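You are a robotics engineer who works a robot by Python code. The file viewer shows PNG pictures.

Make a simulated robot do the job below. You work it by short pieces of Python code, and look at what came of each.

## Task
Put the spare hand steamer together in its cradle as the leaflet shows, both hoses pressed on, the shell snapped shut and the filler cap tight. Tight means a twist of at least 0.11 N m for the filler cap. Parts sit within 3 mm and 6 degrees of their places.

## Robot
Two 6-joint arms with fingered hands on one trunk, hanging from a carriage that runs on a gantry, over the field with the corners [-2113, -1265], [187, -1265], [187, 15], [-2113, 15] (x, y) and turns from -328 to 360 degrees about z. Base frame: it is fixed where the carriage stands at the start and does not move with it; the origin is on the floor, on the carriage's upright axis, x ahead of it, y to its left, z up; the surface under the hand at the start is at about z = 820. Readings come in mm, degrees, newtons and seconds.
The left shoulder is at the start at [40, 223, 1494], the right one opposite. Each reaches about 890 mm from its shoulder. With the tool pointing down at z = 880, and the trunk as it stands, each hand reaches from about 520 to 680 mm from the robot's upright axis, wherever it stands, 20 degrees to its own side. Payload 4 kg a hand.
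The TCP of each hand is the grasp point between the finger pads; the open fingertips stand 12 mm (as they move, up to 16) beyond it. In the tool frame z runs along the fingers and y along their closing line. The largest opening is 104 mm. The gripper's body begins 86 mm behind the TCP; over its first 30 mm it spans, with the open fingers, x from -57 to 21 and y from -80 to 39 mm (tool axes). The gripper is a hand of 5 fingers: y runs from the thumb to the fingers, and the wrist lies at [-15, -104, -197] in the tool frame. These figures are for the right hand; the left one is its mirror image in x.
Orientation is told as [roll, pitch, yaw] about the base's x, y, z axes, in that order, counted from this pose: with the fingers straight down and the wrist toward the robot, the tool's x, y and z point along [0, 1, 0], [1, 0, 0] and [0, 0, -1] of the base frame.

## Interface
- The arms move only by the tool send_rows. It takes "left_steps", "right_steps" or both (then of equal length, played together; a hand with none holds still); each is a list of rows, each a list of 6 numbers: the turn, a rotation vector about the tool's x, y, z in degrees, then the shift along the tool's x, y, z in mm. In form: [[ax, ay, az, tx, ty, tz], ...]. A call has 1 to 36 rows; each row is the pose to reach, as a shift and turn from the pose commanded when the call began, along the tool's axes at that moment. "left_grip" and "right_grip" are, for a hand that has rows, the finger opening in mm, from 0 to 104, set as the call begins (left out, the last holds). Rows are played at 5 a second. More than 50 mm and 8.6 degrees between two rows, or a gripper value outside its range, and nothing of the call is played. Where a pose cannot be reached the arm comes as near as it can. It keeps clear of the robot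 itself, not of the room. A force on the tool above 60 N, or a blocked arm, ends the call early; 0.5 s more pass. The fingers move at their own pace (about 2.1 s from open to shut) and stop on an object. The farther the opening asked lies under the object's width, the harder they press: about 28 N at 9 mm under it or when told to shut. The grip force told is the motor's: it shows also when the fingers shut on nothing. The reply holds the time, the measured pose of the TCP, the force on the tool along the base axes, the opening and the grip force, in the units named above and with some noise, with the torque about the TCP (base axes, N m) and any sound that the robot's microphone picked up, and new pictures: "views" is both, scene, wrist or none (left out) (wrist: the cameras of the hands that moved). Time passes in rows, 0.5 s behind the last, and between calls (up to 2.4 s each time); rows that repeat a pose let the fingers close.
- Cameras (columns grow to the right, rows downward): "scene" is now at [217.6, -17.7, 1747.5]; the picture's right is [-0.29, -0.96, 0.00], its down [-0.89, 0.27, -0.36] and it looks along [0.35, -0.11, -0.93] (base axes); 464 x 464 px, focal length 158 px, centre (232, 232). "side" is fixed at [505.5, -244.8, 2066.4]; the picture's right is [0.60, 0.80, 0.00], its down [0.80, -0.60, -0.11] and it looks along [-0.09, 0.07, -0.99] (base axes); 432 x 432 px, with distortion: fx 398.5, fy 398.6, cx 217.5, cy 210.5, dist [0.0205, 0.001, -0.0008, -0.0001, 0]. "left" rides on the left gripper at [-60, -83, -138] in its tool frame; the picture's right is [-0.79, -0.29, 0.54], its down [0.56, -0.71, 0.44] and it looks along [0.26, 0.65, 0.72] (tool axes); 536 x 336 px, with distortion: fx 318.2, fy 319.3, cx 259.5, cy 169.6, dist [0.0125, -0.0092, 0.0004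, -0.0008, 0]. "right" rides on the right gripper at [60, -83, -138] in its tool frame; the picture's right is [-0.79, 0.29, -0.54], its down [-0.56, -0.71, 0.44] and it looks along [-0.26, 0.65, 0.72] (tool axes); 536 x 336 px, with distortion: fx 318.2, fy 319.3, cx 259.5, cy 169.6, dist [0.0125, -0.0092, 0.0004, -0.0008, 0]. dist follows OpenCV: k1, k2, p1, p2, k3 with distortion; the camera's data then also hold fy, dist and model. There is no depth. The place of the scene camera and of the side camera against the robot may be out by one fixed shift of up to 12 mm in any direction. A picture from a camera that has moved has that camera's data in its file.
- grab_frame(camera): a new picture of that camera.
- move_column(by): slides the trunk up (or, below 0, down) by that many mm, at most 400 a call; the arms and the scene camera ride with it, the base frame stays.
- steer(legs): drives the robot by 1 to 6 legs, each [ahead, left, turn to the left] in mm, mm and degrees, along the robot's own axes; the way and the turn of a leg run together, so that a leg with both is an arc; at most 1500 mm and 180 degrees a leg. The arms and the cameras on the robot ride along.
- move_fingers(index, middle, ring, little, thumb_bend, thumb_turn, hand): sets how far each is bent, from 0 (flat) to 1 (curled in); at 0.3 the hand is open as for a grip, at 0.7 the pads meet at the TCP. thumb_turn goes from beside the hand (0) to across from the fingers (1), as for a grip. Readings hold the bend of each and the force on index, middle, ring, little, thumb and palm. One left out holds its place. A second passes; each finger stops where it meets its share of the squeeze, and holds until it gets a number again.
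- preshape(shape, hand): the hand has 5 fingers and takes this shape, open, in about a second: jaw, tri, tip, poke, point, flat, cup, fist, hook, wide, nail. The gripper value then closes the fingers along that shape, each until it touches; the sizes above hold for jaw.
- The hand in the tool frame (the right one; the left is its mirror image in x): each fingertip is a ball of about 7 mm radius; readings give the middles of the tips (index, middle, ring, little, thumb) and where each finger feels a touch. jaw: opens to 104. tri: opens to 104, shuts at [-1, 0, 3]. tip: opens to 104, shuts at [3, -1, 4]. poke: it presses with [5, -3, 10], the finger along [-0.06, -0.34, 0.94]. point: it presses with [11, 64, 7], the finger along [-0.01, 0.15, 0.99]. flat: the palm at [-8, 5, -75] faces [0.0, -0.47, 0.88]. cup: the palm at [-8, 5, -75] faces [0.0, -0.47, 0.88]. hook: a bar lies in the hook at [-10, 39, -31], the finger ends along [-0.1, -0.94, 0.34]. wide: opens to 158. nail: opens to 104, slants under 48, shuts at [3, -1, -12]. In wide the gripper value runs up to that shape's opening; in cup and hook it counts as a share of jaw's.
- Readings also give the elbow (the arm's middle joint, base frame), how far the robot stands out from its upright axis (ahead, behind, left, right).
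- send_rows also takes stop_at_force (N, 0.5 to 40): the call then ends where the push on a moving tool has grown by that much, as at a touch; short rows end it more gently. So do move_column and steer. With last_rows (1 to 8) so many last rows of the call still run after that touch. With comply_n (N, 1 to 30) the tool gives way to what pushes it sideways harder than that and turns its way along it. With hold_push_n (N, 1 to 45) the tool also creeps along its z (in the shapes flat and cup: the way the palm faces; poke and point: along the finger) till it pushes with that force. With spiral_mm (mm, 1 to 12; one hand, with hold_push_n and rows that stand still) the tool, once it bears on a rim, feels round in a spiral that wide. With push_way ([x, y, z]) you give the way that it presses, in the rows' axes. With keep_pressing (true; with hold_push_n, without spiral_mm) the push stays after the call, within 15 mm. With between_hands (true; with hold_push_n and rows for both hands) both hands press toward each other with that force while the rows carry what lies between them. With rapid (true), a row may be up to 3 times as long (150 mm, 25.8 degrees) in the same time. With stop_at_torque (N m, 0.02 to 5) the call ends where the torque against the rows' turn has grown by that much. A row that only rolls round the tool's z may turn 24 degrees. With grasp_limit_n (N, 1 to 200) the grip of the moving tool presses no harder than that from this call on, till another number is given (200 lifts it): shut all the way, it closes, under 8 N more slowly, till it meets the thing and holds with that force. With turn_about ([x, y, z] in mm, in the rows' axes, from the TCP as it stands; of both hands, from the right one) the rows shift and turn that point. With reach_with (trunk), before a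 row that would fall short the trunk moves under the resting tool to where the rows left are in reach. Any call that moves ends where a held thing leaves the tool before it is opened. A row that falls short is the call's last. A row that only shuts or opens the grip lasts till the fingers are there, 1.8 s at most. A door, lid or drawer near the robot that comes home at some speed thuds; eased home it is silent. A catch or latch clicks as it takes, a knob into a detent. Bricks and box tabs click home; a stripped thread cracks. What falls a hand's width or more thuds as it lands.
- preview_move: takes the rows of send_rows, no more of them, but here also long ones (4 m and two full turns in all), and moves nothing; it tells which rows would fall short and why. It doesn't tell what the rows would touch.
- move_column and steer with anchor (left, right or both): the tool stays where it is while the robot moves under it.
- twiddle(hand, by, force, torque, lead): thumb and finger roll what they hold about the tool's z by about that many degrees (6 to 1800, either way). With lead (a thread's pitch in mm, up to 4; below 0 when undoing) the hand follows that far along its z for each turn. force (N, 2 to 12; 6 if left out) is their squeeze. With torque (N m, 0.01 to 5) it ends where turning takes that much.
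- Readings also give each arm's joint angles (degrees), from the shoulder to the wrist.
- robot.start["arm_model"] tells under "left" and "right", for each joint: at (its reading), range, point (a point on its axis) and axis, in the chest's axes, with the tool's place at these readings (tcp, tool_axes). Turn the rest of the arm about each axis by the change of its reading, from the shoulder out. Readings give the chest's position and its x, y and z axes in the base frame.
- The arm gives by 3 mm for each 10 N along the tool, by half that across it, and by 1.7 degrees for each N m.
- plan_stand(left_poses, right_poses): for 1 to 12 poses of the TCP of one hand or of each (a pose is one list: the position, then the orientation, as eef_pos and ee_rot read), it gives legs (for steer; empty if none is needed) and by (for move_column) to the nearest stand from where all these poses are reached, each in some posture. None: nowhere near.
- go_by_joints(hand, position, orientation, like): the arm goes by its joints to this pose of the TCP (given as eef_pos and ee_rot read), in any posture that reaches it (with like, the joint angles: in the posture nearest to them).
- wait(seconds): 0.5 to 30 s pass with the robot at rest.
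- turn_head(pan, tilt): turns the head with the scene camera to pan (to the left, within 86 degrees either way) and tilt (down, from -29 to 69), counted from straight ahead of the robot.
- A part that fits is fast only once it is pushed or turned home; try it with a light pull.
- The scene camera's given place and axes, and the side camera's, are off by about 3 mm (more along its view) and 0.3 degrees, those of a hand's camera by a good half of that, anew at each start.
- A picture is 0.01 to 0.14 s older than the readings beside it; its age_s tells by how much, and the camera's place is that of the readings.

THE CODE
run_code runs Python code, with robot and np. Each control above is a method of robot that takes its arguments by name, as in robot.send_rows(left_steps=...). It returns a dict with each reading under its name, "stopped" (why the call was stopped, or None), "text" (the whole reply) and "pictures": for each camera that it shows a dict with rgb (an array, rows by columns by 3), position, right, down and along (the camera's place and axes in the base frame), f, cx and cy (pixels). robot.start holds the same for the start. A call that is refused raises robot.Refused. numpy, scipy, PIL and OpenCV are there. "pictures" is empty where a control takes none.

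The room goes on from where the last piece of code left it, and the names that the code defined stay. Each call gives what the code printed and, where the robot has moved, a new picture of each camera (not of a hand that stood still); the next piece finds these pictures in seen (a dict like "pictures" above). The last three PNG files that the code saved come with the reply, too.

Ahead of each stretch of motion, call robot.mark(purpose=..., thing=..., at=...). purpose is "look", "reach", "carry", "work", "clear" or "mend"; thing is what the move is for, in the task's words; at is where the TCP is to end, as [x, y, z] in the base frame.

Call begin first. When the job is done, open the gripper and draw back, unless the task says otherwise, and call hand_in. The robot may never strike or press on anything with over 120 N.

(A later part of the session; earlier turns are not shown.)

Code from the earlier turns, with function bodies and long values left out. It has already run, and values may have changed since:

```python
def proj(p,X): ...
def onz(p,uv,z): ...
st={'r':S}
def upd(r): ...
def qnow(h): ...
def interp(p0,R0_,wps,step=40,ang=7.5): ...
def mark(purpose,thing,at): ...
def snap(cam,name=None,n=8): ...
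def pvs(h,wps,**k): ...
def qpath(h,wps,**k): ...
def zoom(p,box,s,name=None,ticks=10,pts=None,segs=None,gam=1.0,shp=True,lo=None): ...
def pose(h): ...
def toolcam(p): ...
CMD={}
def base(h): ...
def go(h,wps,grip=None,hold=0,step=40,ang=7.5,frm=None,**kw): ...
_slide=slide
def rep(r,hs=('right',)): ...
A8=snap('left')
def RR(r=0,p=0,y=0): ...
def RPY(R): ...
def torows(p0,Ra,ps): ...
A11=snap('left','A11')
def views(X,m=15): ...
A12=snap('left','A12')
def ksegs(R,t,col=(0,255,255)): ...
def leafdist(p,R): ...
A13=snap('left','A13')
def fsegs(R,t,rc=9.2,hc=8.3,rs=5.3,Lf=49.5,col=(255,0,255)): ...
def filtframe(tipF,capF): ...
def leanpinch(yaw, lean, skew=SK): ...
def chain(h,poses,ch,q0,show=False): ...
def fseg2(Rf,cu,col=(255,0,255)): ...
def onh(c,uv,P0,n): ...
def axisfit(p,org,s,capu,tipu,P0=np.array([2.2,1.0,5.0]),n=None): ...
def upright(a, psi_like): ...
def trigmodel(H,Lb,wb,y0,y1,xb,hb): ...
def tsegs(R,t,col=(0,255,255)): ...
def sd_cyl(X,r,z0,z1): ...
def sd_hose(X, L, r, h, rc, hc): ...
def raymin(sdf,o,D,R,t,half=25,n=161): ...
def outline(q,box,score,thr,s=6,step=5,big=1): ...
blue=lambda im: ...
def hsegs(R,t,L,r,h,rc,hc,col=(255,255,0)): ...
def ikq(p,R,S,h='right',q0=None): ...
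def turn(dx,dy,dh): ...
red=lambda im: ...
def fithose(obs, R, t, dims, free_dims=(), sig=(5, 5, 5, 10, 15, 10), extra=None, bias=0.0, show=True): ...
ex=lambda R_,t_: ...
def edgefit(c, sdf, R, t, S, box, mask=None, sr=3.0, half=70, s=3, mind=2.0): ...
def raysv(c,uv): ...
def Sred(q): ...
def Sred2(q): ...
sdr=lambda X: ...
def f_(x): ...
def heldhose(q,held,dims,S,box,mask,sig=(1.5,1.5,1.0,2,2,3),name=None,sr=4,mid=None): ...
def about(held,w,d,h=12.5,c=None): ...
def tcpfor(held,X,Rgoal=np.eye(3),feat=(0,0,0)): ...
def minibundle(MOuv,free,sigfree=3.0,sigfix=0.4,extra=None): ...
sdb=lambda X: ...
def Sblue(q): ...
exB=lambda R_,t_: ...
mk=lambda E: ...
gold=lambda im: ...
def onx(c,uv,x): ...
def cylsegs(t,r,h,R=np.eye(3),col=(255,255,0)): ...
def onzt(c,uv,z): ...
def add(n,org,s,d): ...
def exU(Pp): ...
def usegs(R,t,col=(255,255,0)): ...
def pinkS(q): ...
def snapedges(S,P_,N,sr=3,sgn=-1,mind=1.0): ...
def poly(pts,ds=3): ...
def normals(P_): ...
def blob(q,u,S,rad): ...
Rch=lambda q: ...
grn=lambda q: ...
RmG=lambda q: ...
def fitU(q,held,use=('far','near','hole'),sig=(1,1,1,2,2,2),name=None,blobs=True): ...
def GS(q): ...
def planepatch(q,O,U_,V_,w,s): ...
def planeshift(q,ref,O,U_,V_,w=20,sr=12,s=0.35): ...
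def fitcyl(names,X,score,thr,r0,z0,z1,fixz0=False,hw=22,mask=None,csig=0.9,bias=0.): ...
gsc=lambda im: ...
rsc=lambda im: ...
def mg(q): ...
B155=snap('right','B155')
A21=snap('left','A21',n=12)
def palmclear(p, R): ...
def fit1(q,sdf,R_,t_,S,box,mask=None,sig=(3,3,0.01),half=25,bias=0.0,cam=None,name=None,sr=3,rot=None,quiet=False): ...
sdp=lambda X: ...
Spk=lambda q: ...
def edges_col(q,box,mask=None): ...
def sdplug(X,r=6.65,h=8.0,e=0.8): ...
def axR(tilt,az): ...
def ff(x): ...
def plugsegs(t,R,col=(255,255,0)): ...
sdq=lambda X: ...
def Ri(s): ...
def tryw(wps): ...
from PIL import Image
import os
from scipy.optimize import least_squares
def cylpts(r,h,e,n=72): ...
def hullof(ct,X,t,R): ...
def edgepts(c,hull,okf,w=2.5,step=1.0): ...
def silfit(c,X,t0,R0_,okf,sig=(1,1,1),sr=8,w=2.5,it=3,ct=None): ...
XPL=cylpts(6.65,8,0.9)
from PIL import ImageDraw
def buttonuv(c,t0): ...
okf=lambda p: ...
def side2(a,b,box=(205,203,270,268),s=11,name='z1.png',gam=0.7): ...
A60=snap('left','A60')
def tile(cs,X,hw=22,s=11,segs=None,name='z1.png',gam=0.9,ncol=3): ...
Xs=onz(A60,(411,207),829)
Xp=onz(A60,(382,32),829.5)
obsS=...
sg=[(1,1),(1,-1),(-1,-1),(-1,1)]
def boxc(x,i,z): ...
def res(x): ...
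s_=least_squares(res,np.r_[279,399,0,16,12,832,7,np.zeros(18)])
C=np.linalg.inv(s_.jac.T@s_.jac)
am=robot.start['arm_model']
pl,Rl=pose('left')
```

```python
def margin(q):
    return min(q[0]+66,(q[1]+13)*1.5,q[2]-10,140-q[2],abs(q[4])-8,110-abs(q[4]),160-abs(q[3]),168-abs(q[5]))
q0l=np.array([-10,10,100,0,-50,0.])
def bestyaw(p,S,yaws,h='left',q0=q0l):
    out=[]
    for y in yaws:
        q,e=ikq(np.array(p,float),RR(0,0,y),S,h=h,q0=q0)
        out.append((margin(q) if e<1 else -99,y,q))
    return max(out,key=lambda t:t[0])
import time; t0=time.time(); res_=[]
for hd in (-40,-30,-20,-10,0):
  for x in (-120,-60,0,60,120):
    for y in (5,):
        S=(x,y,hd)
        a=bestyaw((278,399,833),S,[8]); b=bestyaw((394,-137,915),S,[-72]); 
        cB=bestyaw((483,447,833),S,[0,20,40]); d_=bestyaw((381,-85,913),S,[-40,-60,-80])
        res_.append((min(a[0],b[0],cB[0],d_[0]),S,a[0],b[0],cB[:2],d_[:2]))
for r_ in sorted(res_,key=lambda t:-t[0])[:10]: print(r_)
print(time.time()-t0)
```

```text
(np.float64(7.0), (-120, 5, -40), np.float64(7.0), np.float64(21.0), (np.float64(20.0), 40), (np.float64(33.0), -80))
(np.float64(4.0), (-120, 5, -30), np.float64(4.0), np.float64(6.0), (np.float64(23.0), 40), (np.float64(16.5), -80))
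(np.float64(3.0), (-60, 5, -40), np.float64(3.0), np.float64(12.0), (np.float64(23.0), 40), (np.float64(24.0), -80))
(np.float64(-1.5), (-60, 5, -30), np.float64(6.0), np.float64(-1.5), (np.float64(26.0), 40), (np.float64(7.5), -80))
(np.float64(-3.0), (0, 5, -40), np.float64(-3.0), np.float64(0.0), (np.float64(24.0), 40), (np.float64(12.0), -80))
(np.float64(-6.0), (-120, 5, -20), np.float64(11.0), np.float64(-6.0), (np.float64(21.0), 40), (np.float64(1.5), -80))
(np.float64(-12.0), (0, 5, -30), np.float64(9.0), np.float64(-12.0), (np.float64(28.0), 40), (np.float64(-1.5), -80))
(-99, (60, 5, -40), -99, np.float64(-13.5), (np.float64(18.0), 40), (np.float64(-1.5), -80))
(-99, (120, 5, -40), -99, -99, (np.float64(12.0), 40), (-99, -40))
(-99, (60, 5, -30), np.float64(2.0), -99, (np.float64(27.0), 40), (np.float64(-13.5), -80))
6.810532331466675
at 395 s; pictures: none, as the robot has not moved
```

```python
for S in [(-120,5,-35),(-160,5,-35),(-160,5,-28),(-200,5,-28),(-160,-40,-30),(-120,-40,-35),(-120,-40,-28),(-200,-40,-25)]:
    print(S)
    for p,y in [((278,399,833),8),((278,399,870),8),((394,-137,915),-72),((394,-137,940),-72),((483,447,833),20),((381,-85,913),-72)]:
        q,e=ikq(np.array(p,float),RR(0,0,y),S,h='left',q0=q0l); print('   ',p,y,q,round(e,1),margin(q))
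```

```text
(-120, 5, -35)
    (278, 399, 833) 8 [-49.  36.  70. -70. -13. 142.] 0.0 5.0
    (278, 399, 870) 8 [-56.  40.  81. -55. -18. 132.] 0.0 10.0
    (394, -137, 915) -72 [  8.  -4.  84.  20. -63. -42.] 0.0 13.5
    (394, -137, 940) -72 [  8.  -4.  89.  19. -67. -40.] 0.0 13.5
    (483, 447, 833) 20 [-13.  38.  47.   9. -16.  62.] 0.0 8.0
    (381, -85, 913) -72 [  1.   1.  92.  25. -64. -42.] 0.0 21.0
(-160, 5, -35)
    (278, 399, 833) 8 [-44.  37.  68. -58. -11. 129.] 0.0 3.0
    (278, 399, 870) 8 [-51.  41.  79. -44. -17. 121.] 0.0 9.0
    (394, -137, 915) -72 [ 14.  -0.  76.  24. -61. -43.] 0.0 19.5
    (394, -137, 940) -72 [ 13.  -1.  82.  23. -66. -41.] 0.0 18.0
    (483, 447, 833) 20 [  1.  38.  33.  23. -15.  40.] 0.0 7.0
    (381, -85, 913) -72 [  7.   4.  85.  29. -63. -43.] 0.0 25.5
(-160, 5, -28)
    (278, 399, 833) 8 [-36.  32.  74. -23. -15.  82.] 0.0 7.0
    (278, 399, 870) 8 [-42.  37.  84. -20. -20.  85.] 0.0 12.0
    (394, -137, 915) -72 [ 20.  -7.  68.  20. -61. -49.] 0.0 9.0
    (394, -137, 940) -72 [ 19.  -8.  74.  19. -66. -47.] 0.0 7.5
    (483, 447, 833) 20 [ 14.  33.  26.  22. -16.  27.] 0.0 8.0
    (381, -85, 913) -72 [ 13.  -3.  78.  25. -65. -49.] 0.0 15.0
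(-200, 5, -28)
    (278, 399, 833) 8 [-29.  33.  72. -10. -17.  68.] 0.0 9.0
    (278, 399, 870) 8 [-36.  38.  82.  -8. -22.  72.] 0.0 14.0
    (394, -137, 915) -72 [ 27.  -4.  57.  24. -58. -51.] 0.0 13.5
    (394, -137, 940) -72 [ 26.  -5.  64.  23. -63. -49.] 0.0 12.0
    (483, 447, 833) 20 [ 25.  33.  14.  27. -12.  16.] 20.4 4.0
    (381, -85, 913) -72 [ 20.  -0.  69.  28. -63. -51.] 0.0 19.5
(-160, -40, -30)
    (278, 399, 833) 8 [-39.  44.  60. -98.  -2. 171.] 0.8 -6.0
    (278, 399, 870) 8 [-47.  44.  73. -47. -10. 121.] 0.0 2.0
    (394, -137, 915) -72 [ 14.  -1.  77.  26. -64. -48.] 0.0 18.0
    (394, -137, 940) -72 [ 13.  -1.  82.  25. -68. -46.] 0.0 18.0
    (483, 447, 833) 20 [ 18.  38.  16.  49. -13.   0.] 9.2 5.0
    (381, -85, 913) -72 [  7.   5.  85.  31. -65. -48.] 0.0 27.0
(-120, -40, -35)
    (278, 399, 833) 8 [-50.  42.  64. -92. -11. 171.] 4.0 -3.0
    (278, 399, 870) 8 [-58.  47.  72. -80. -14. 165.] 0.0 3.0
    (394, -137, 915) -72 [  3.   2.  89.  25. -64. -42.] 0.0 22.5
    (394, -137, 940) -72 [  3.   2.  94.  25. -68. -40.] 0.0 22.5
    (483, 447, 833) 20 [ -9.  40.  38.  29. -12.  40.] 0.0 4.0
    (381, -85, 913) -72 [ -3.   8.  96.  31. -63. -41.] 0.0 31.5
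(-120, -40, -28)
    (278, 399, 833) 8 [-42.  43.  64. -94.  -5. 165.] 0.0 -3.0
    (278, 399, 870) 8 [-50.  44.  75. -57. -11. 131.] 0.0 3.0
    (394, -137, 915) -72 [  9.  -6.  83.  21. -66. -49.] 0.0 10.5
    (394, -137, 940) -72 [  9.  -6.  88.  20. -70. -47.] 0.0 10.5
    (483, 447, 833) 20 [  3.  37.  35.  29. -16.  27.] 0.0 8.0
    (381, -85, 913) -72 [  3.   0.  90.  27. -67. -49.] 0.0 19.5
(-200, -40, -25)
    (278, 399, 833) 8 [-26.  35.  68.   4. -14.  53.] 0.0 6.0
    (278, 399, 870) 8 [-33.  40.  77.   1. -18.  62.] 0.0 10.0
    (394, -137, 915) -72 [ 25.  -3.  60.  27. -61. -54.] 0.0 15.0
    (394, -137, 940) -72 [ 24.  -3.  67.  25. -66. -52.] 0.0 15.0
    (483, 447, 833) 20 [ 26.  34.  14.  34. -12.   7.] 38.5 4.0
    (381, -85, 913) -72 [ 19.   2.  70.  31. -65. -55.] 0.0 22.5
at 395 s; pictures: none, as the robot has not moved
```

```python
def margin(q):
    return min(q[0]+66,(q[1]+13)*1.5,q[2]-10,140-q[2],abs(q[4])-8,110-abs(q[4]),160-abs(q[3]),168-abs(q[5]))
res_=[]
for dz in (50,100,150):
  for hd in (-40,-32,-24):
    for x in (-240,-200,-160,-120):
      for y in (5,):
        S=(x,y,hd); ms=[]
        for p,yw in [((278,399,833),8),((278,399,880),8),((394,-137,915),-72),((394,-137,945),-72),((483,447,833),25),((381,-85,913),-72)]:
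            q,e=ikq(np.array(p,float)+[0,0,dz],RR(0,0,yw),S,h='left',q0=q0l); ms.append(margin(q) if e<1 else -99)
        res_.append((min(ms),dz,S,np.round(ms)))
for r_ in sorted(res_,key=lambda t:-t[0])[:10]: print(r_)
```

```text
(np.float64(11.0), 50, (-200, 5, -32), array([12., 11., 18., 18., 19., 26.]))
(np.float64(9.0), 100, (-240, 5, -24), array([26., 25.,  9.,  9., 20., 15.]))
(np.float64(6.0), 50, (-200, 5, -24), array([19., 23.,  6.,  6., 18., 12.]))
(np.float64(4.5), 100, (-200, 5, -24), array([23., 14.,  4.,  4., 31., 12.]))
(np.float64(4.0), 50, (-160, 5, -32), array([12.,  4., 14., 14., 21., 21.]))
(np.float64(0.0), 50, (-160, 5, -24), array([17., 19.,  2.,  0., 24.,  9.]))
(np.float64(-1.5), 100, (-160, 5, -24), array([18.,  2.,  0., -2., 34.,  8.]))
(np.float64(-6.0), 50, (-120, 5, -24), array([15., 12., -4., -6., 26.,  3.]))
(-99, 50, (-240, 5, -40), array([  7.,   2.,  36.,  36., -99.,  44.]))
(-99, 50, (-200, 5, -40), array([  9., -99.,  32.,  33.,  15.,  40.]))
at 395 s; pictures: none, as the robot has not moved
```

```python
S=(-212,5,-30)
for p,yw in [((278,399,833),5),((278,399,880),5),((394,-137,915),-75),((394,-137,945),-75),((483,447,833),25),((483,447,833),35),((381,-85,913),-72)]:
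    q,e=ikq(np.array(p,float)+[0,0,60],RR(0,0,yw),S,h='left',q0=q0l); print(p,yw,q,e,margin(q))
pp,Rr=pose('right')
mark('clear','plug',[400,-250,975])
wps=[(pp+[0,0,14],Rr,8),(np.array([402,-248,975.]),Rr,25)]
print(pvs('right',wps))
r=go('right',wps)
B185=snap('right','B185')
zoom(B185,(130,180,270,300),7,'z1.png')
```

```text
(278, 399, 833) 5 [-41.  44.  85. -10. -21.  79.] 0.0 13.0
(278, 399, 880) 5 [-52.  56.  93. -17. -24. 100.] 0.0 14.0
(394, -137, 915) -75 [ 26.  -2.  70.  25. -70. -48.] 0.0 16.5
(394, -137, 945) -75 [ 26.  -2.  75.  24. -75. -45.] 0.0 16.5
(483, 447, 833) 25 [ 13.  38.  36.  17. -28.  40.] 0.0 20.0
(483, 447, 833) 35 [ 14.  37.  34.   6. -32.  56.] 0.0 24.0
(381, -85, 913) -72 [ 18.   3.  81.  28. -72. -45.] 0.0 24.0
Traceback (most recent call last):
  File "code341", line 7, in <module>
    print(pvs('right',wps))
          ~~~^^^^^^^^^^^^^
  File "code17", line 3, in pvs
    t=robot.preview_move(**{h+'_steps':rows(h,wps,**k)})['text']; return t.split('\n')[0][:230]
                                       ~~~~^^^^^^^^^^^
TypeError: 'list' object is not callable
at 395 s; pictures: none, as the robot has not moved
```

```python
import dis, types, gc, builtins
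G=globals()
def gnames(code):
    s=set(i.argval for i in dis.get_instructions(code) if i.opname=='LOAD_GLOBAL')
    for k in code.co_consts:
        if isinstance(k,types.CodeType): s|=gnames(k)
    return s
for n in ['go','pvs','qpath','rel','base','pose','upd','slidepush','pinch','release','seat','turn','snap','toolcam','locate','ob','autoob','ik','ikq','zoom','proj','onz','mark','rep','hpose','cc']:
    print(n,sorted((g,type(G.get(g)).__name__) for g in gnames(G[n].__code__) if not hasattr(builtins,g) and g not in ('np','robot')))
print([o for o in gc.get_objects() if isinstance(o,types.FunctionType) and o.__name__=='rows'])
def short(f): return ' '.join(str(i.argrepr or i.opname) for i in dis.get_instructions(f) if i.opname not in ('PUSH_NULL','RESUME','COPY','NOP'))
print(short(go)); print(short(base))
```

```text
go [('CMD', 'dict'), ('Rot', 'type'), ('base', 'function'), ('interp', 'function'), ('pose', 'function'), ('rep', 'function'), ('torows', 'function'), ('upd', 'function')]
pvs [('rows', 'list')]
qpath [('ik', 'function'), ('interp', 'function'), ('pose', 'function'), ('qnow', 'function')]
rel [('base', 'function'), ('go', 'function'), ('rv', 'function')]
base [('CMD', 'dict'), ('pose', 'function')]
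pose [('RR', 'function'), ('Rot', 'type'), ('campose', 'function'), ('st', 'dict')]
upd [('st', 'dict')]
slidepush [('CMD', 'dict'), ('pose', 'function'), ('rep', 'function'), ('upd', 'function')]
pinch [('CMD', 'dict'), ('rep', 'function'), ('upd', 'function')]
release [('pose', 'function'), ('rep', 'function'), ('upd', 'function')]
seat [('CMD', 'dict'), ('pose', 'function'), ('rep', 'function'), ('upd', 'function')]
turn [('CMD', 'dict'), ('_slide', 'function'), ('rv', 'function')]
snap [('LOG', 'list'), ('avg', 'function'), ('st', 'dict')]
toolcam [('MNT', 'dict'), ('corr', 'function'), ('vcam', 'function')]
locate [('MNT', 'dict'), ('OBS', 'dict'), ('PN', 'dict'), ('PSIG', 'ndarray'), ('PT', 'dict'), ('corr', 'function'), ('least_squares', 'function'), ('pid', 'function'), ('proj', 'function')]
ob [('OBS', 'dict'), ('pid', 'function')]
autoob [('OBS', 'dict'), ('PT', 'dict'), ('cc', 'function'), ('cv2', 'module'), ('locate', 'function'), ('onz', 'function'), ('patch', 'function'), ('pid', 'function'), ('proj', 'function')]
ik [('HI', 'ndarray'), ('LO', 'ndarray'), ('cv2', 'module'), ('fk', 'function'), ('least_squares', 'function'), ('qnow', 'function')]
ikq [('RPY', 'function'), ('chs', 'function'), ('ik', 'function')]
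zoom [('Image', 'module'), ('ImageDraw', 'module'), ('cv2', 'module'), ('proj', 'function'), ('sharpen', 'function')]
proj [('KD', 'function'), ('camR', 'function')]
onz [('ray', 'function')]
mark []
rep []
hpose [('MNT', 'dict'), ('camR', 'function'), ('cc', 'function'), ('corr', 'function'), ('vcam', 'function')]
cc [('MNT', 'dict'), ('PICS', 'list'), ('PN', 'dict'), ('corr', 'function')]
[]
kw frm TO_BOOL to L1 POP_TOP base + NULL h CALL UNPACK_SEQUENCE p0, Rr torows + NULL p0, Rr interp + NULL p0, Rr wps, step ang CALL CALL rw, rw rw -1 BINARY_SUBSCR BUILD_LIST hold * += rw h '_steps' + rw BUILD_MAP a grip to L2 float + NULL grip CALL a, h '_grip' + STORE_SUBSCR upd + NULL robot send_rows () BUILD_MAP a DICT_MERGE kw DICT_MERGE CALL_FUNCTION_EX CALL r rep + NULL r, h BUILD_TUPLE CALL POP_TOP CMD pop + NULL|self h None CALL POP_TOP r 'stopped' BINARY_SUBSCR TO_BOOL to L3 'out of reach' r 'text' BINARY_SUBSCR CONTAINS_OP to L3 any + NULL kw BUILD_TUPLE <code object <genexpr> at 0x7f6853bf0e30, file "code47", line 10> MAKE_FUNCTION closure ('comply_n', 'hold_push_n', 'reach_with') GET_ITER CALL CALL TO_BOOL to L3 pose + NULL h CALL UNPACK_SEQUENCE pm, Rm np array + NULL|self wps -1 BINARY_SUBSCR 0 BINARY_SUBSCR float CALL wps -1 BINARY_SUBSCR 1 BINARY_SUBSCR Rt pt pt 0.3 pm, pt - * + Rot from_matrix + NULL|self Rt Rt Rm BUILD_LIST CALL mean + NULL|self CALL as_matrix + NULL|self CALL BUILD_TUPLE CMD h STORE_SUBSCR r RETURN_VALUE
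h CMD CONTAINS_OP to L1 CMD h BINARY_SUBSCR RETURN_VALUE pose + NULL h CALL RETURN_VALUE
at 395 s; pictures: none, as the robot has not moved
```

```python
def rows(h,wps,step=40,ang=7.5,frm=None):
    p0_,R0__=frm or base(h); return torows(p0_,R0__,interp(p0_,R0__,wps,step,ang))
print(short(turn)); print(short(_slide)); print(CMD.keys())
pp,Rr=pose('right')
mark('clear','plug',[400,-250,975])
wps=[(pp+[0,0,14],Rr,8),(np.array([402,-248,975.]),Rr,25)]
print(pvs('right',wps))
```

```text
rv + NULL 0 0 dh UNARY_NEGATIVE 2 / BUILD_LIST CALL np array + NULL|self dx, dy 0.0 BUILD_LIST CALL @ d abs + NULL dh CALL 0.001 bool(<) to L1 1 to L2 np radians + NULL|self dh 2 / CALL np sin + NULL|self np radians + NULL|self dh 2 / CALL CALL / k _slide + NULL d 0 BINARY_SUBSCR k * d 1 BINARY_SUBSCR k * dh CALL r CMD clear + NULL|self CALL POP_TOP r RETURN_VALUE
np radians + NULL|self st 'r' BINARY_SUBSCR 'robot x, y, heading' BINARY_SUBSCR 2 BINARY_SUBSCR CALL h, dx np cos + NULL|self h CALL * dy np sin + NULL|self h CALL * + a, dx UNARY_NEGATIVE np sin + NULL|self h CALL * dy np cos + NULL|self h CALL * + l upd + NULL robot steer () 'legs' float + NULL a CALL float + NULL l CALL float + NULL dh CALL BUILD_LIST BUILD_LIST BUILD_MAP kw DICT_MERGE CALL_FUNCTION_EX CALL r rep + NULL r ('right', 'left') CALL POP_TOP print + NULL r 'robot x, y, heading' BINARY_SUBSCR r 'chest position' BINARY_SUBSCR CALL POP_TOP r RETURN_VALUE
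dict_keys([])
every row is in reach
at 395 s; pictures: scene, side
```

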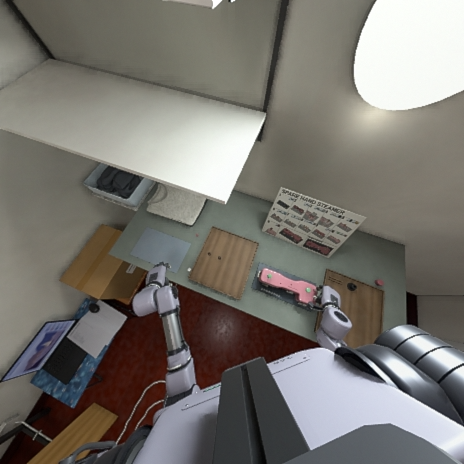

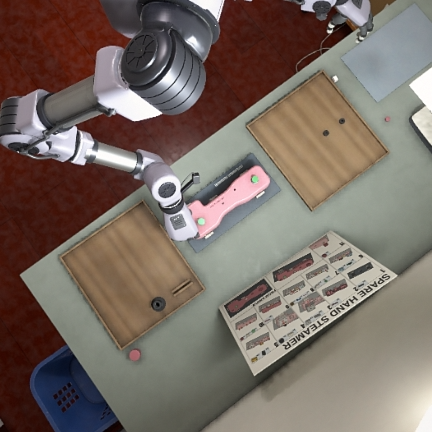

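```python
r=go('right',wps)
B185=snap('right','B185')
zoom(B185,(110,170,270,310),7,'z1.png')
print(st['r']['robot x, y, heading'])
```

```text
right t 395.9 p [400.3, -248.2, 972.4] rot [-0.4, 0.0, -14.9] F [0.3, 0.2, 0.9] T [-0.02, -0.01, 0.01] open 21.9 gf 0.0 ff [0.1, 0.1, 0.1, 0.0, 0.0, 0.0]
[68.4, 11.3, 38.2]
at 396 s; pictures: scene, right, side, z1.png
```

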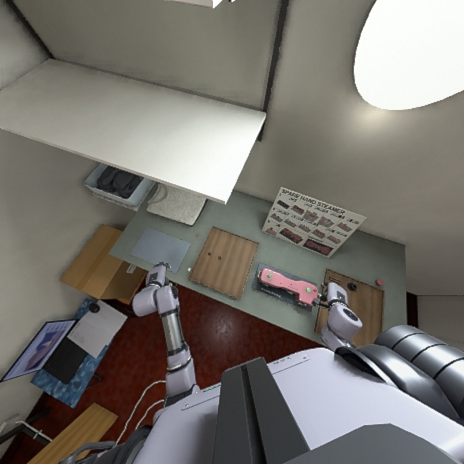

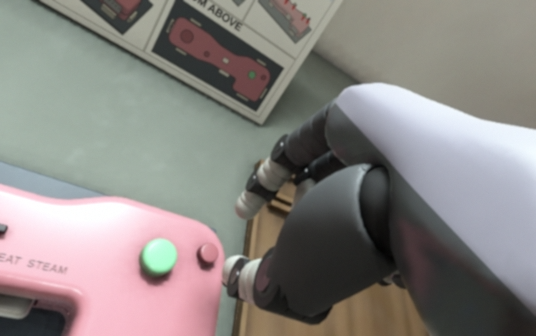

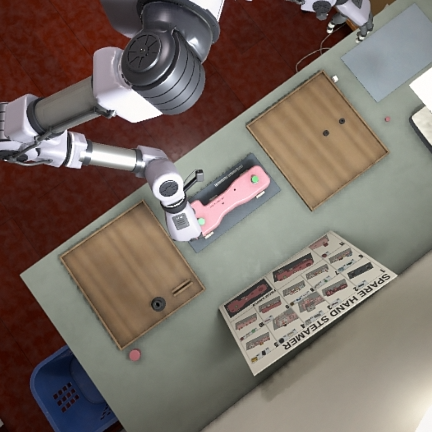

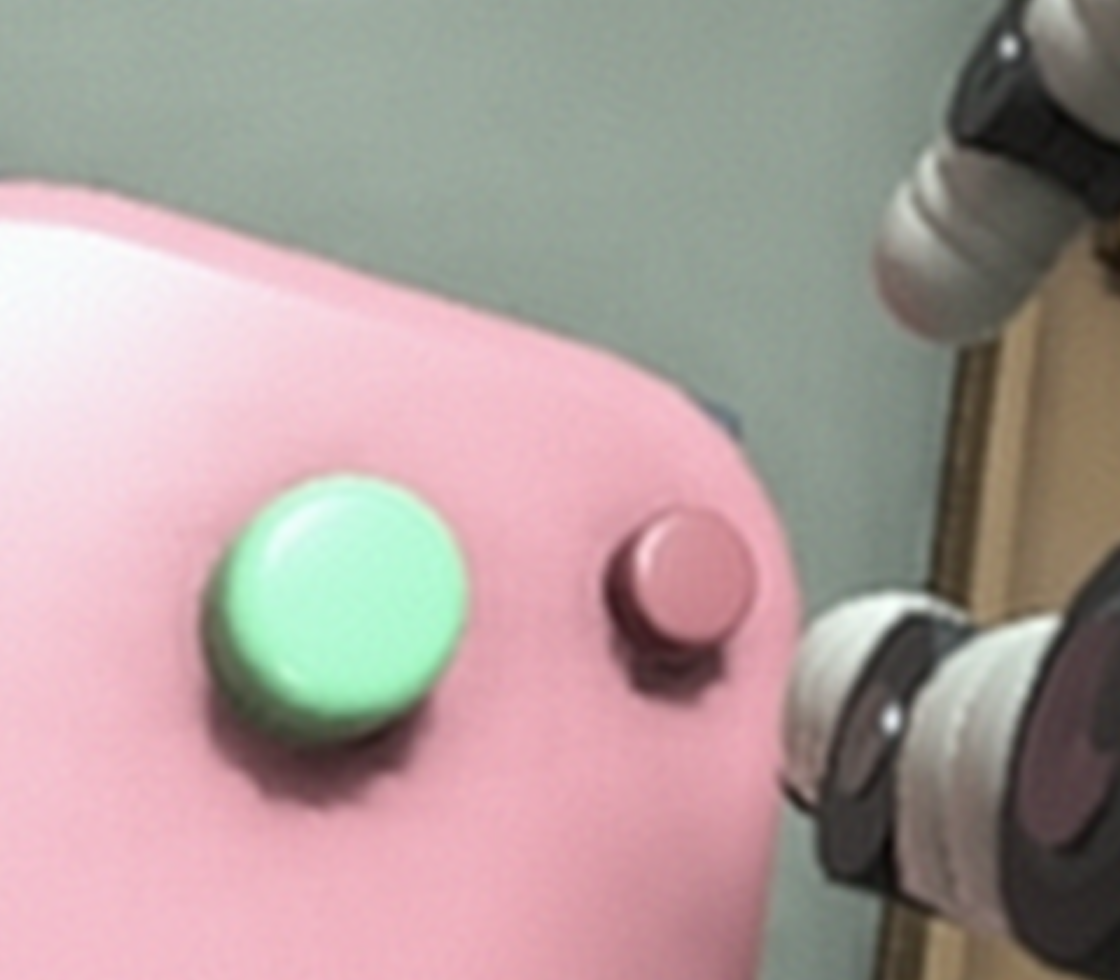

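```python
mark('reach','plug',[238,33,955])
r=turn(-212-68.4,3-11.3,-68.2)
print(r['stopped'])
A61=snap('left','A61')
print(qnow('left'))
```

```text
right t 399.4 p [-352.2, -390.7, 973.0] rot [-0.5, 0.0, -85.5] F [0.1, 0.7, -0.6] T [-0.01, -0.02, 0.02] open 21.9 gf 0.0 ff [0.1, 0.1, 0.0, 0.1, 0.1, 0.0]
left t 399.4 p [237.5, 16.7, 955.0] rot [-0.2, -0.1, -32.5] F [-0.2, -0.6, 0.3] T [0.02, -0.02, -0.01] open 70.0 gf 0.0 ff [0.0, 0.0, 0.1, 0.0, 0.0, 0.0]
[-219.9, 4.4, -32.4] [-218.0, 8.0, 1494.4]
None
[-17.7  -3.7 112.6  -2.4 -57.7  -1.5]
at 399 s; pictures: scene, right, left, side
```

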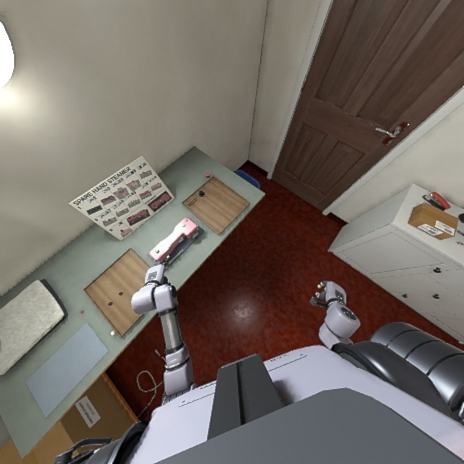

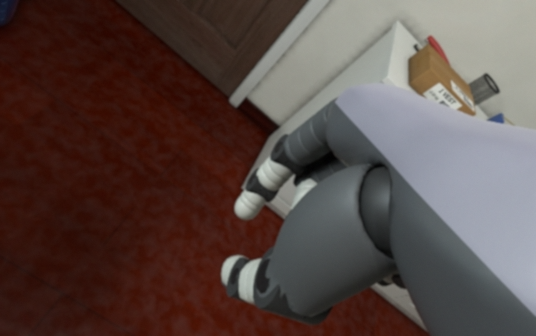

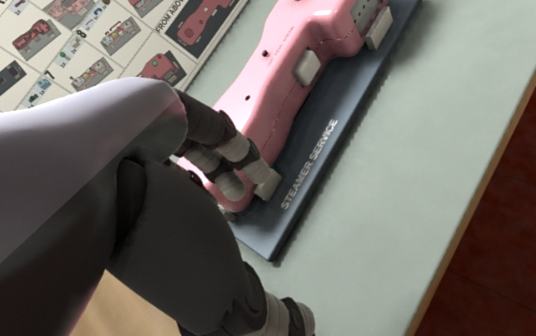

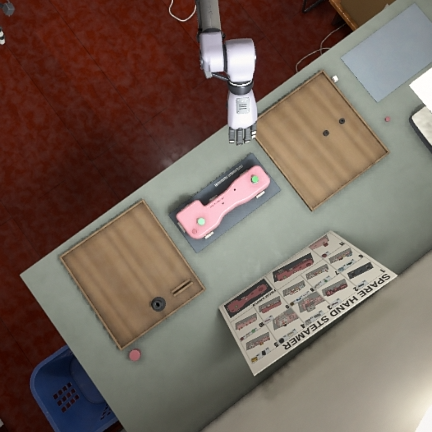

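```python
S=(-218,8,-32.4)
for dz in (60,75):
  for p,yw in [((278,399,833),3),((278,399,880),3),((394,-137,915),-75),((394,-137,945),-75),((483,447,833),25),((483,447,833),35),((381,-85,913),-72)]:
    q,e=ikq(np.array(p,float)+[0,0,dz],RR(0,0,yw),S,h='left',q0=q0l); print(dz,p,yw,q,e,margin(q))
print(st['r']['left_fingertips'])
```

```text
60 (278, 399, 833) 3 [-44.  45.  82. -16. -17.  88.] 0.0 9.0
60 (278, 399, 880) 3 [-57.  58.  90. -27. -20. 114.] 0.0 9.0
60 (394, -137, 915) -75 [ 25.   1.  71.  27. -69. -46.] 0.0 21.0
60 (394, -137, 945) -75 [ 25.   1.  76.  26. -74. -44.] 0.0 21.0
60 (483, 447, 833) 25 [ 10.  40.  37.  19. -27.  42.] 0.0 19.0
60 (483, 447, 833) 35 [ 12.  38.  35.   8. -31.  58.] 0.0 23.0
60 (381, -85, 913) -72 [ 17.   6.  82.  30. -71. -43.] 0.0 28.5
75 (278, 399, 833) 3 [-47.  49.  85. -18. -19.  94.] 0.0 11.0
75 (278, 399, 880) 3 [-63.  66.  91. -34. -22. 131.] 0.0 3.0
75 (394, -137, 915) -75 [ 25.   1.  74.  26. -72. -45.] 0.0 21.0
75 (394, -137, 945) -75 [ 25.   1.  79.  26. -77. -43.] 0.0 21.0
75 (483, 447, 833) 25 [  6.  42.  44.  19. -31.  46.] 0.0 23.0
75 (483, 447, 833) 35 [  8.  40.  42.  10. -36.  60.] 0.0 28.0
75 (381, -85, 913) -72 [ 17.   6.  84.  29. -73. -41.] 0.0 28.5
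[[-9.1, 41.7, 3.0], [10.1, 42.2, 4.0], [30.1, 41.8, 0.0], [51.0, 39.1, -11.9], [0.5, -42.7, 3.0]]
at 399 s; pictures: none, as the robot has not moved
```

```python
mark('reach','plug',[481.7,449.9,872])
r=upd(robot.preshape(shape='tip',hand='left')); CMD.clear()
Rb=RR(0,0,30)
wps=[(np.array([360,220,950.]),RR(0,0,-2)),(np.array([478,443,932.]),Rb),(np.array([481.7,449.9,928.]),Rb)]
print(pvs('left',wps)); qpath('left',wps)
```

```text
every row is in reach
   [257.  50. 954.] [-18.   3. 112.  -2. -57.   7.] 0.0
   [278.  84. 953.] [-19.   9. 110.  -1. -55.  16.] 0.0
   [298. 118. 953.] [-19.  16. 108.   0. -54.  25.] 0.0
   [319. 152. 952.] [-20.  22. 106.   1. -53.  33.] 0.0
   [339. 186. 951.] [-20.  27. 103.   2. -51.  41.] 0.0
   [360. 220. 950.] [-20.  32.  99.   3. -50.  48.] 0.0
   [377. 252. 947.] [-20.  35.  95.   5. -48.  53.] 0.0
   [394. 284. 945.] [-19.  38.  91.   6. -47.  57.] 0.0
   [411. 316. 942.] [-17.  41.  86.   8. -45.  60.] 0.0
   [427. 347. 940.] [-15.  42.  80.  10. -44.  62.] 0.0
   [444. 379. 937.] [-12.  43.  73.  12. -42.  62.] 0.0
   [461. 411. 935.] [ -7.  44.  65.  14. -41.  61.] 0.0
   [478. 443. 932.] [ -0.  44.  55.  15. -39.  58.] 0.0
   [482. 450. 928.] [  2.  43.  51.  16. -37.  56.] 0.0
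at 401 s; pictures: scene, left, side
```

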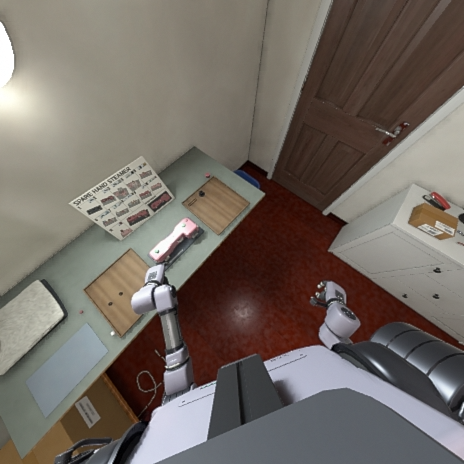

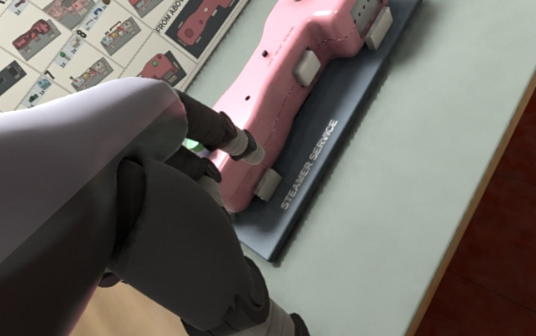

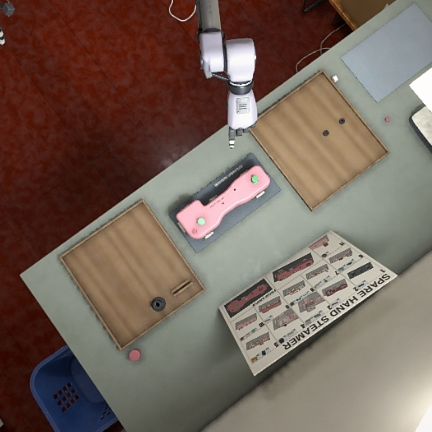

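```python
wps=[(np.array([360,220,950.]),RR(0,0,-2)),(np.array([478,443,925.]),Rb),(np.array([481.7,449.9,916.]),Rb)]
r=go('left',wps,grip=24)
A62=snap('left','A62')
print(r['chest position'],r['left_fingertips'])
print(onz(A62,proj(A62,Xp),829.5), proj(A62,Xp))
tile([A62],Xp,hw=40,s=10)
```

```text
left t 403.8 p [483.0, 449.6, 918.0] rot [-0.2, 0.1, 29.6] F [0.2, -0.4, 0.5] T [0.02, -0.01, -0.01] open 24.4 gf 0.1 ff [0.0, 0.0, 0.0, 0.1, 0.1, 0.0]
[-218.0, 7.7, 1494.4] [[-7.7, 17.4, 4.8], [9.5, -4.2, -47.0], [25.9, -8.2, -54.1], [42.4, -9.6, -61.7], [-0.3, -19.7, 2.5]]
[483.17 447.33 829.5 ] [332.6 273.1]
at 404 s; pictures: scene, left, side, z1.png
```

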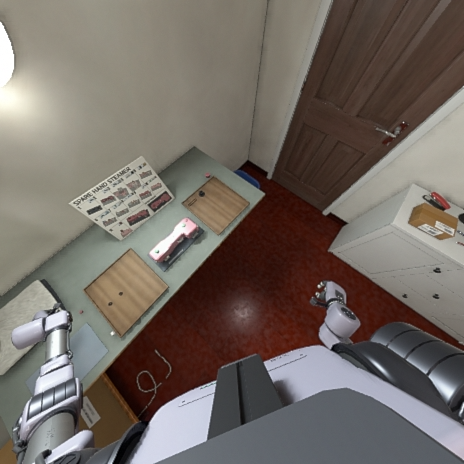

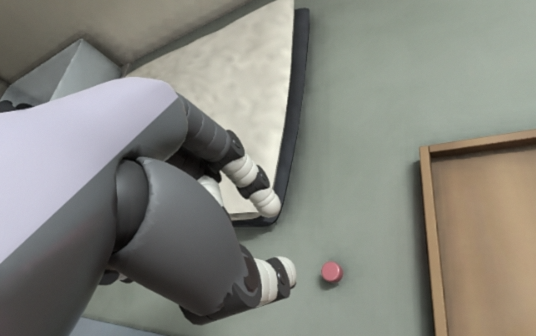

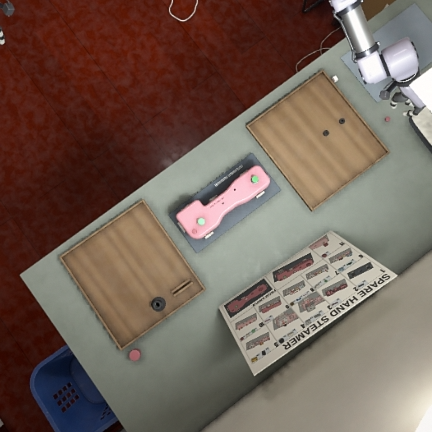

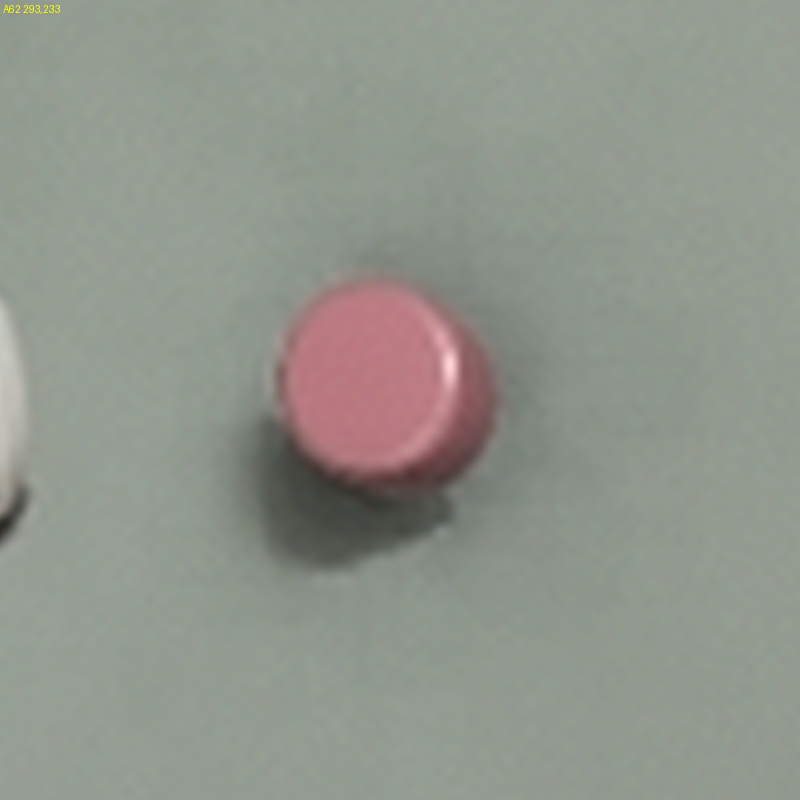

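```python
r=upd(robot.move_column(by=-60)); CMD.clear(); print(r['stopped'],r['left_eef_pos'],r['chest position'],r['right_eef_pos'])
A63=snap('left','A63')
def fitplug_bench(c,zc=829.5,okf=lambda p:True,t0=None,hz=None):
    pp,Rr=pose(c['cam']); 
    if hz is not None: pp=np.array([pp[0],pp[1],hz])
    t0=Rr.T@(np.array([Xp[0],Xp[1],zc])-pp) if t0 is None else t0
    t,R,E=silfit(c,XPL,t0,Rr.T,okf,sig=(4,4,0.05),sr=0.05,w=4,it=4)
    return t,R,E
t,R,E=fitplug_bench(A63)
pp,Rr=pose('left'); print(pp,pp+Rr@t)
def showfit(c,t,R,E,X=XPL,hw=35,s=12,name='z1.png',gam=0.9):
    ct=toolcam(c); u,v=proj(ct,t); x0,y0=int(u-hw),int(v-hw)
    zoom(ct,(x0,y0,x0+2*hw,y0+2*hw),s,name,gam=gam); im=Image.open(name).convert('RGB'); d=ImageDraw.Draw(im)
    for e in E: x,y=(e-[x0,y0]+0.5)*s; d.ellipse([x-2,y-2,x+2,y+2],fill=(0,255,255))
    hull,_=hullof(ct,X,t,R); d.line([tuple((e-[x0,y0]+0.5)*s) for e in np.vstack([hull,hull[:1]])],fill=(255,255,0))
    for tip in (c['rd'][c['cam']+'_fingertips'][i] for i in (0,4)):
        tip=np.array(tip); uv=np.array(proj(ct,tip)); rr=7*318/np.linalg.norm(tip-ct['position'])*s; x,y=(uv-[x0,y0]+0.5)*s; d.ellipse([x-rr,y-rr,x+rr,y+rr],outline=(0,255,0))
    im.save(name)
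showfit(A63,t,R,E,hw=55,s=8)
```

```text
None [482.8, 450.0, 858.5] [-216.7, 6.8, 1434.6] [-352.1, -391.1, 912.9]
t [-1.99 -0.24 29.64] rot [0. 0.] rms 0.6 74
[482.89 449.89 859.15] [483.69 447.99 829.51]
at 405 s; pictures: scene, right, left, side, z1.png
```

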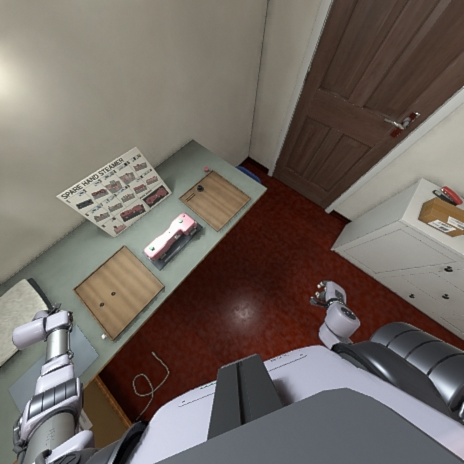

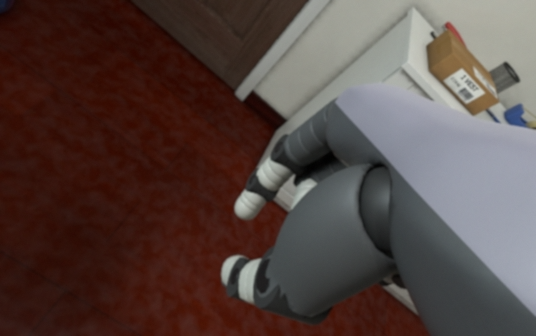

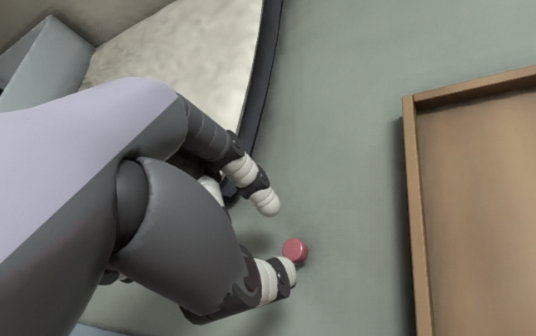

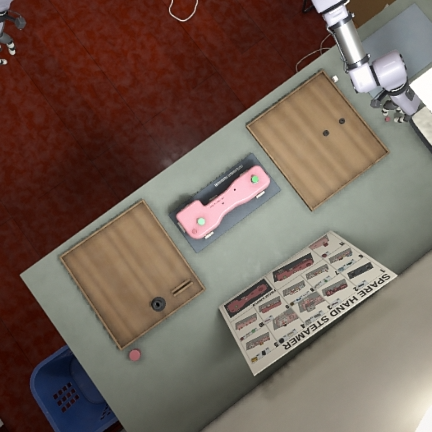

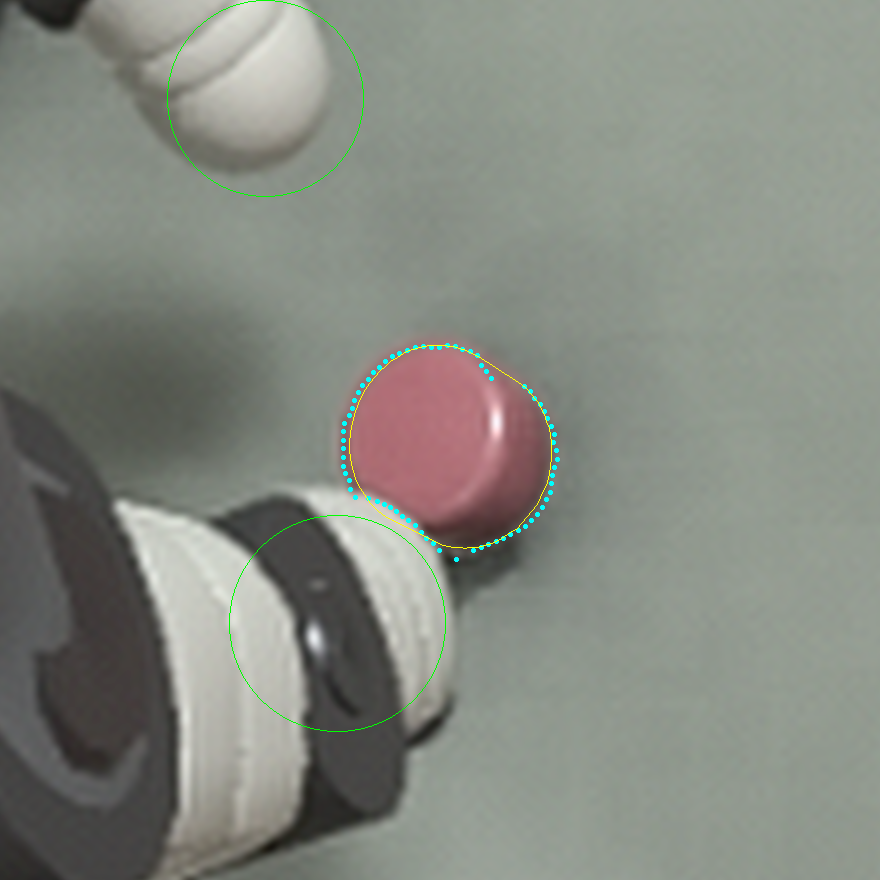

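```python
ct=toolcam(A63); u,v=proj(ct,t); print(u,v)
okf=lambda p: not (p[1]-v>3.5 and p[0]-u<3)
t3,R3,E=fitplug_bench(A63,okf=okf)
t2,R2,E2=silfit(A62,XPL,t3+[0,0,59.8],R3,lambda p:True,sig=(4,4,0.05),sr=0.05,w=4,it=4)
o=ct['position']; d3=(t3-o); d2=(t2-o)
dz=np.array(A63['rd']['chest position'])-np.array(A62['rd']['chest position']); print(dz)
Rr=pose('left')[1]
for dd in (np.array([0,0,-59.8]),dz):
    sh_=Rr.T@dd
    A=np.c_[d3,-d2]; s_=np.linalg.lstsq(A,-sh_,rcond=None); print(s_[0],o+s_[0][0]*d3, A@s_[0]+sh_)
print(st['r']['left_fingertips'],A62['rd']['left_fingertips'])
```

```text
294.7892350445066 250.2902545066809
t [-1.96 -0.25 29.64] rot [-0. -0.] rms 0.42 57
t [-1.24 -0.1  89.44] rot [ 0. -0.] rms 0.56 57
[  1.3  -0.9 -59.8]
[1.02 1.01] [-0.96  1.16 32.51] [-0.36  0.25  0.  ]
[1.03 1.02] [-0.42  1.92 34.07] [-1.64  1.13  0.02]
[[-7.7, 17.4, 4.8], [9.5, -4.2, -47.0], [25.9, -8.2, -54.1], [42.4, -9.6, -61.7], [-0.3, -19.7, 2.5]] [[-7.7, 17.4, 4.8], [9.5, -4.2, -47.0], [25.9, -8.2, -54.1], [42.4, -9.6, -61.7], [-0.3, -19.7, 2.5]]
at 405 s; pictures: none, as the robot has not moved
```

```python
mark('reach','plug',[482,451,834])
r=upd(robot.send_rows(left_steps=[[0,0,0,1.2,0,8],[0,0,0,1.2,0,15],[0,0,0,1.2,0,20],[0,0,0,1.2,0,20]],stop_at_force=2)); CMD.clear(); rep(r,('left',))
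A64=snap('left','A64'); c=A64
pp,Rr=pose('left')
t0=np.array([-3.2,-0.2,pp[2]-829.5]); ct=toolcam(c); u,v=proj(ct,t0)
t4,R4,E=fitplug_bench(c,t0=t0,okf=lambda p: p[1]-v<10)
showfit(c,t4,R4,E,hw=55,s=8)
```

```text
left t 406.3 p [482.3, 450.3, 839.4] rot [-0.1, 0.0, 29.6] F [-0.5, 0.0, 0.0] T [-0.02, 0.0, -0.03] open 24.4 gf 0.1 ff [0.0, 0.0, 0.1, 0.0, 0.0, 0.0]
t [-2.54  0.69  9.43] rot [-0. -0.] rms 0.49 66
at 406 s; pictures: scene, left, side, z1.png
```

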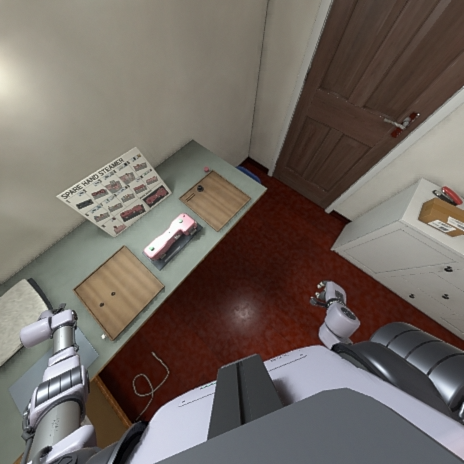

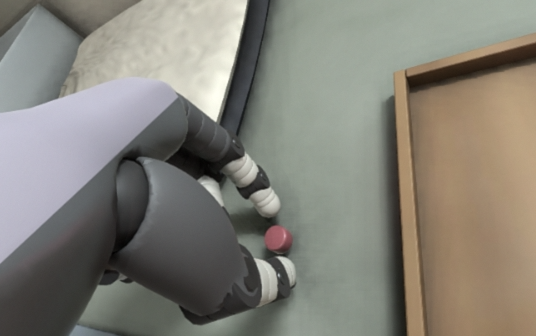

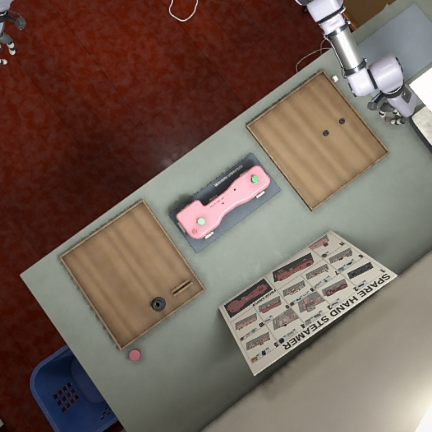

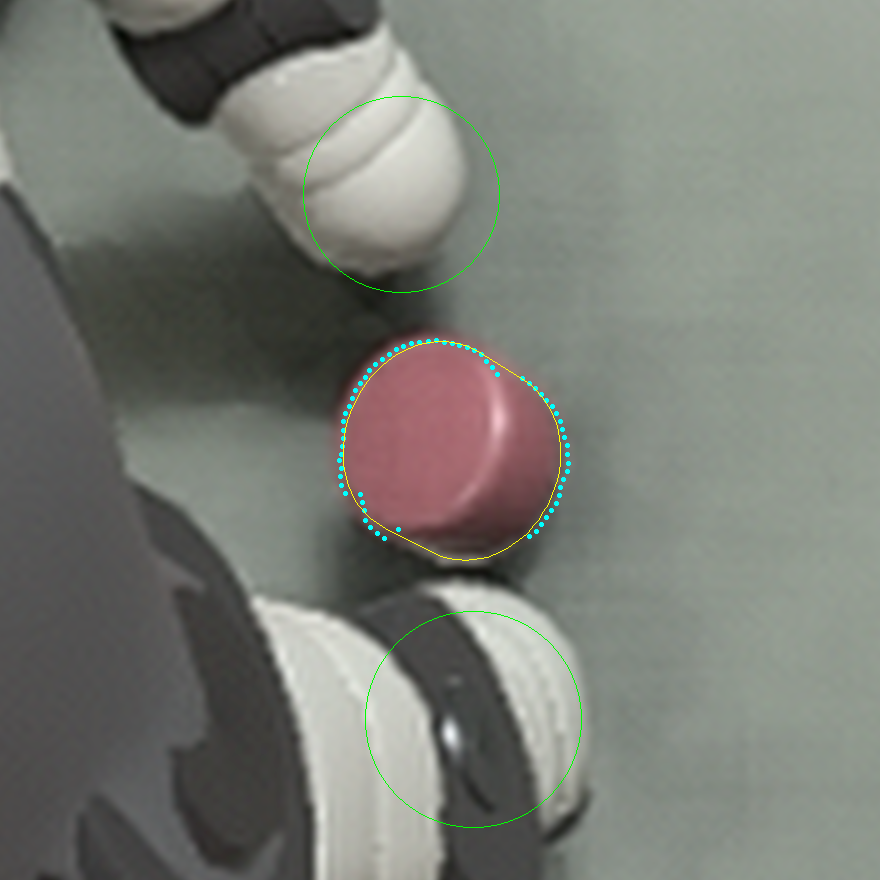

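```python
r=upd(robot.send_rows(left_steps=[[0,0,0,0.6,0.8,2.5],[0,0,0,0.6,0.8,4.5],[0,0,0,0.6,0.8,5.7],[0,0,0,0.6,0.8,6.7],[0,0,0,0.6,0.8,7.7],[0,0,0,0.6,0.8,8.7],[0,0,0,0.6,0.8,9.7]],stop_at_force=1.2)); CMD.clear(); rep(r,('left',)); print(r['left_fingertips'],r.get('left_touch'))
A65=snap('left','A65'); c=A65
pp,Rr=pose('left')
t0=np.array([-3.2,-0.2,3.0]); ct=toolcam(c); u,v=proj(ct,t0)
t5,R5,E=fitplug_bench(c,t0=t0,okf=lambda p: p[1]-v<10)
showfit(c,t5,R5,E,hw=55,s=8)
```

```text
STOPPED: stopped in row 7 (left hand): the force on the tool changed by as much as was asked; the commanded pose now li
left t 408.2 p [482.6, 451.6, 833.1] rot [-0.1, 0.0, 29.6] F [0.1, -0.1, 0.4] T [0.02, 0.0, 0.0] open 24.0 gf 0.1 ff [0.2, 0.0, 0.0, 0.1, 0.2, 0.1]
[[-7.7, 17.4, 4.8], [9.5, -4.2, -47.0], [25.9, -8.2, -54.1], [42.4, -9.6, -61.7], [-0.3, -19.7, 2.5]] None
t [-3.06 -0.65  2.98] rot [-0.  0.] rms 0.44 63
at 408 s; pictures: scene, left, side, z1.png
```

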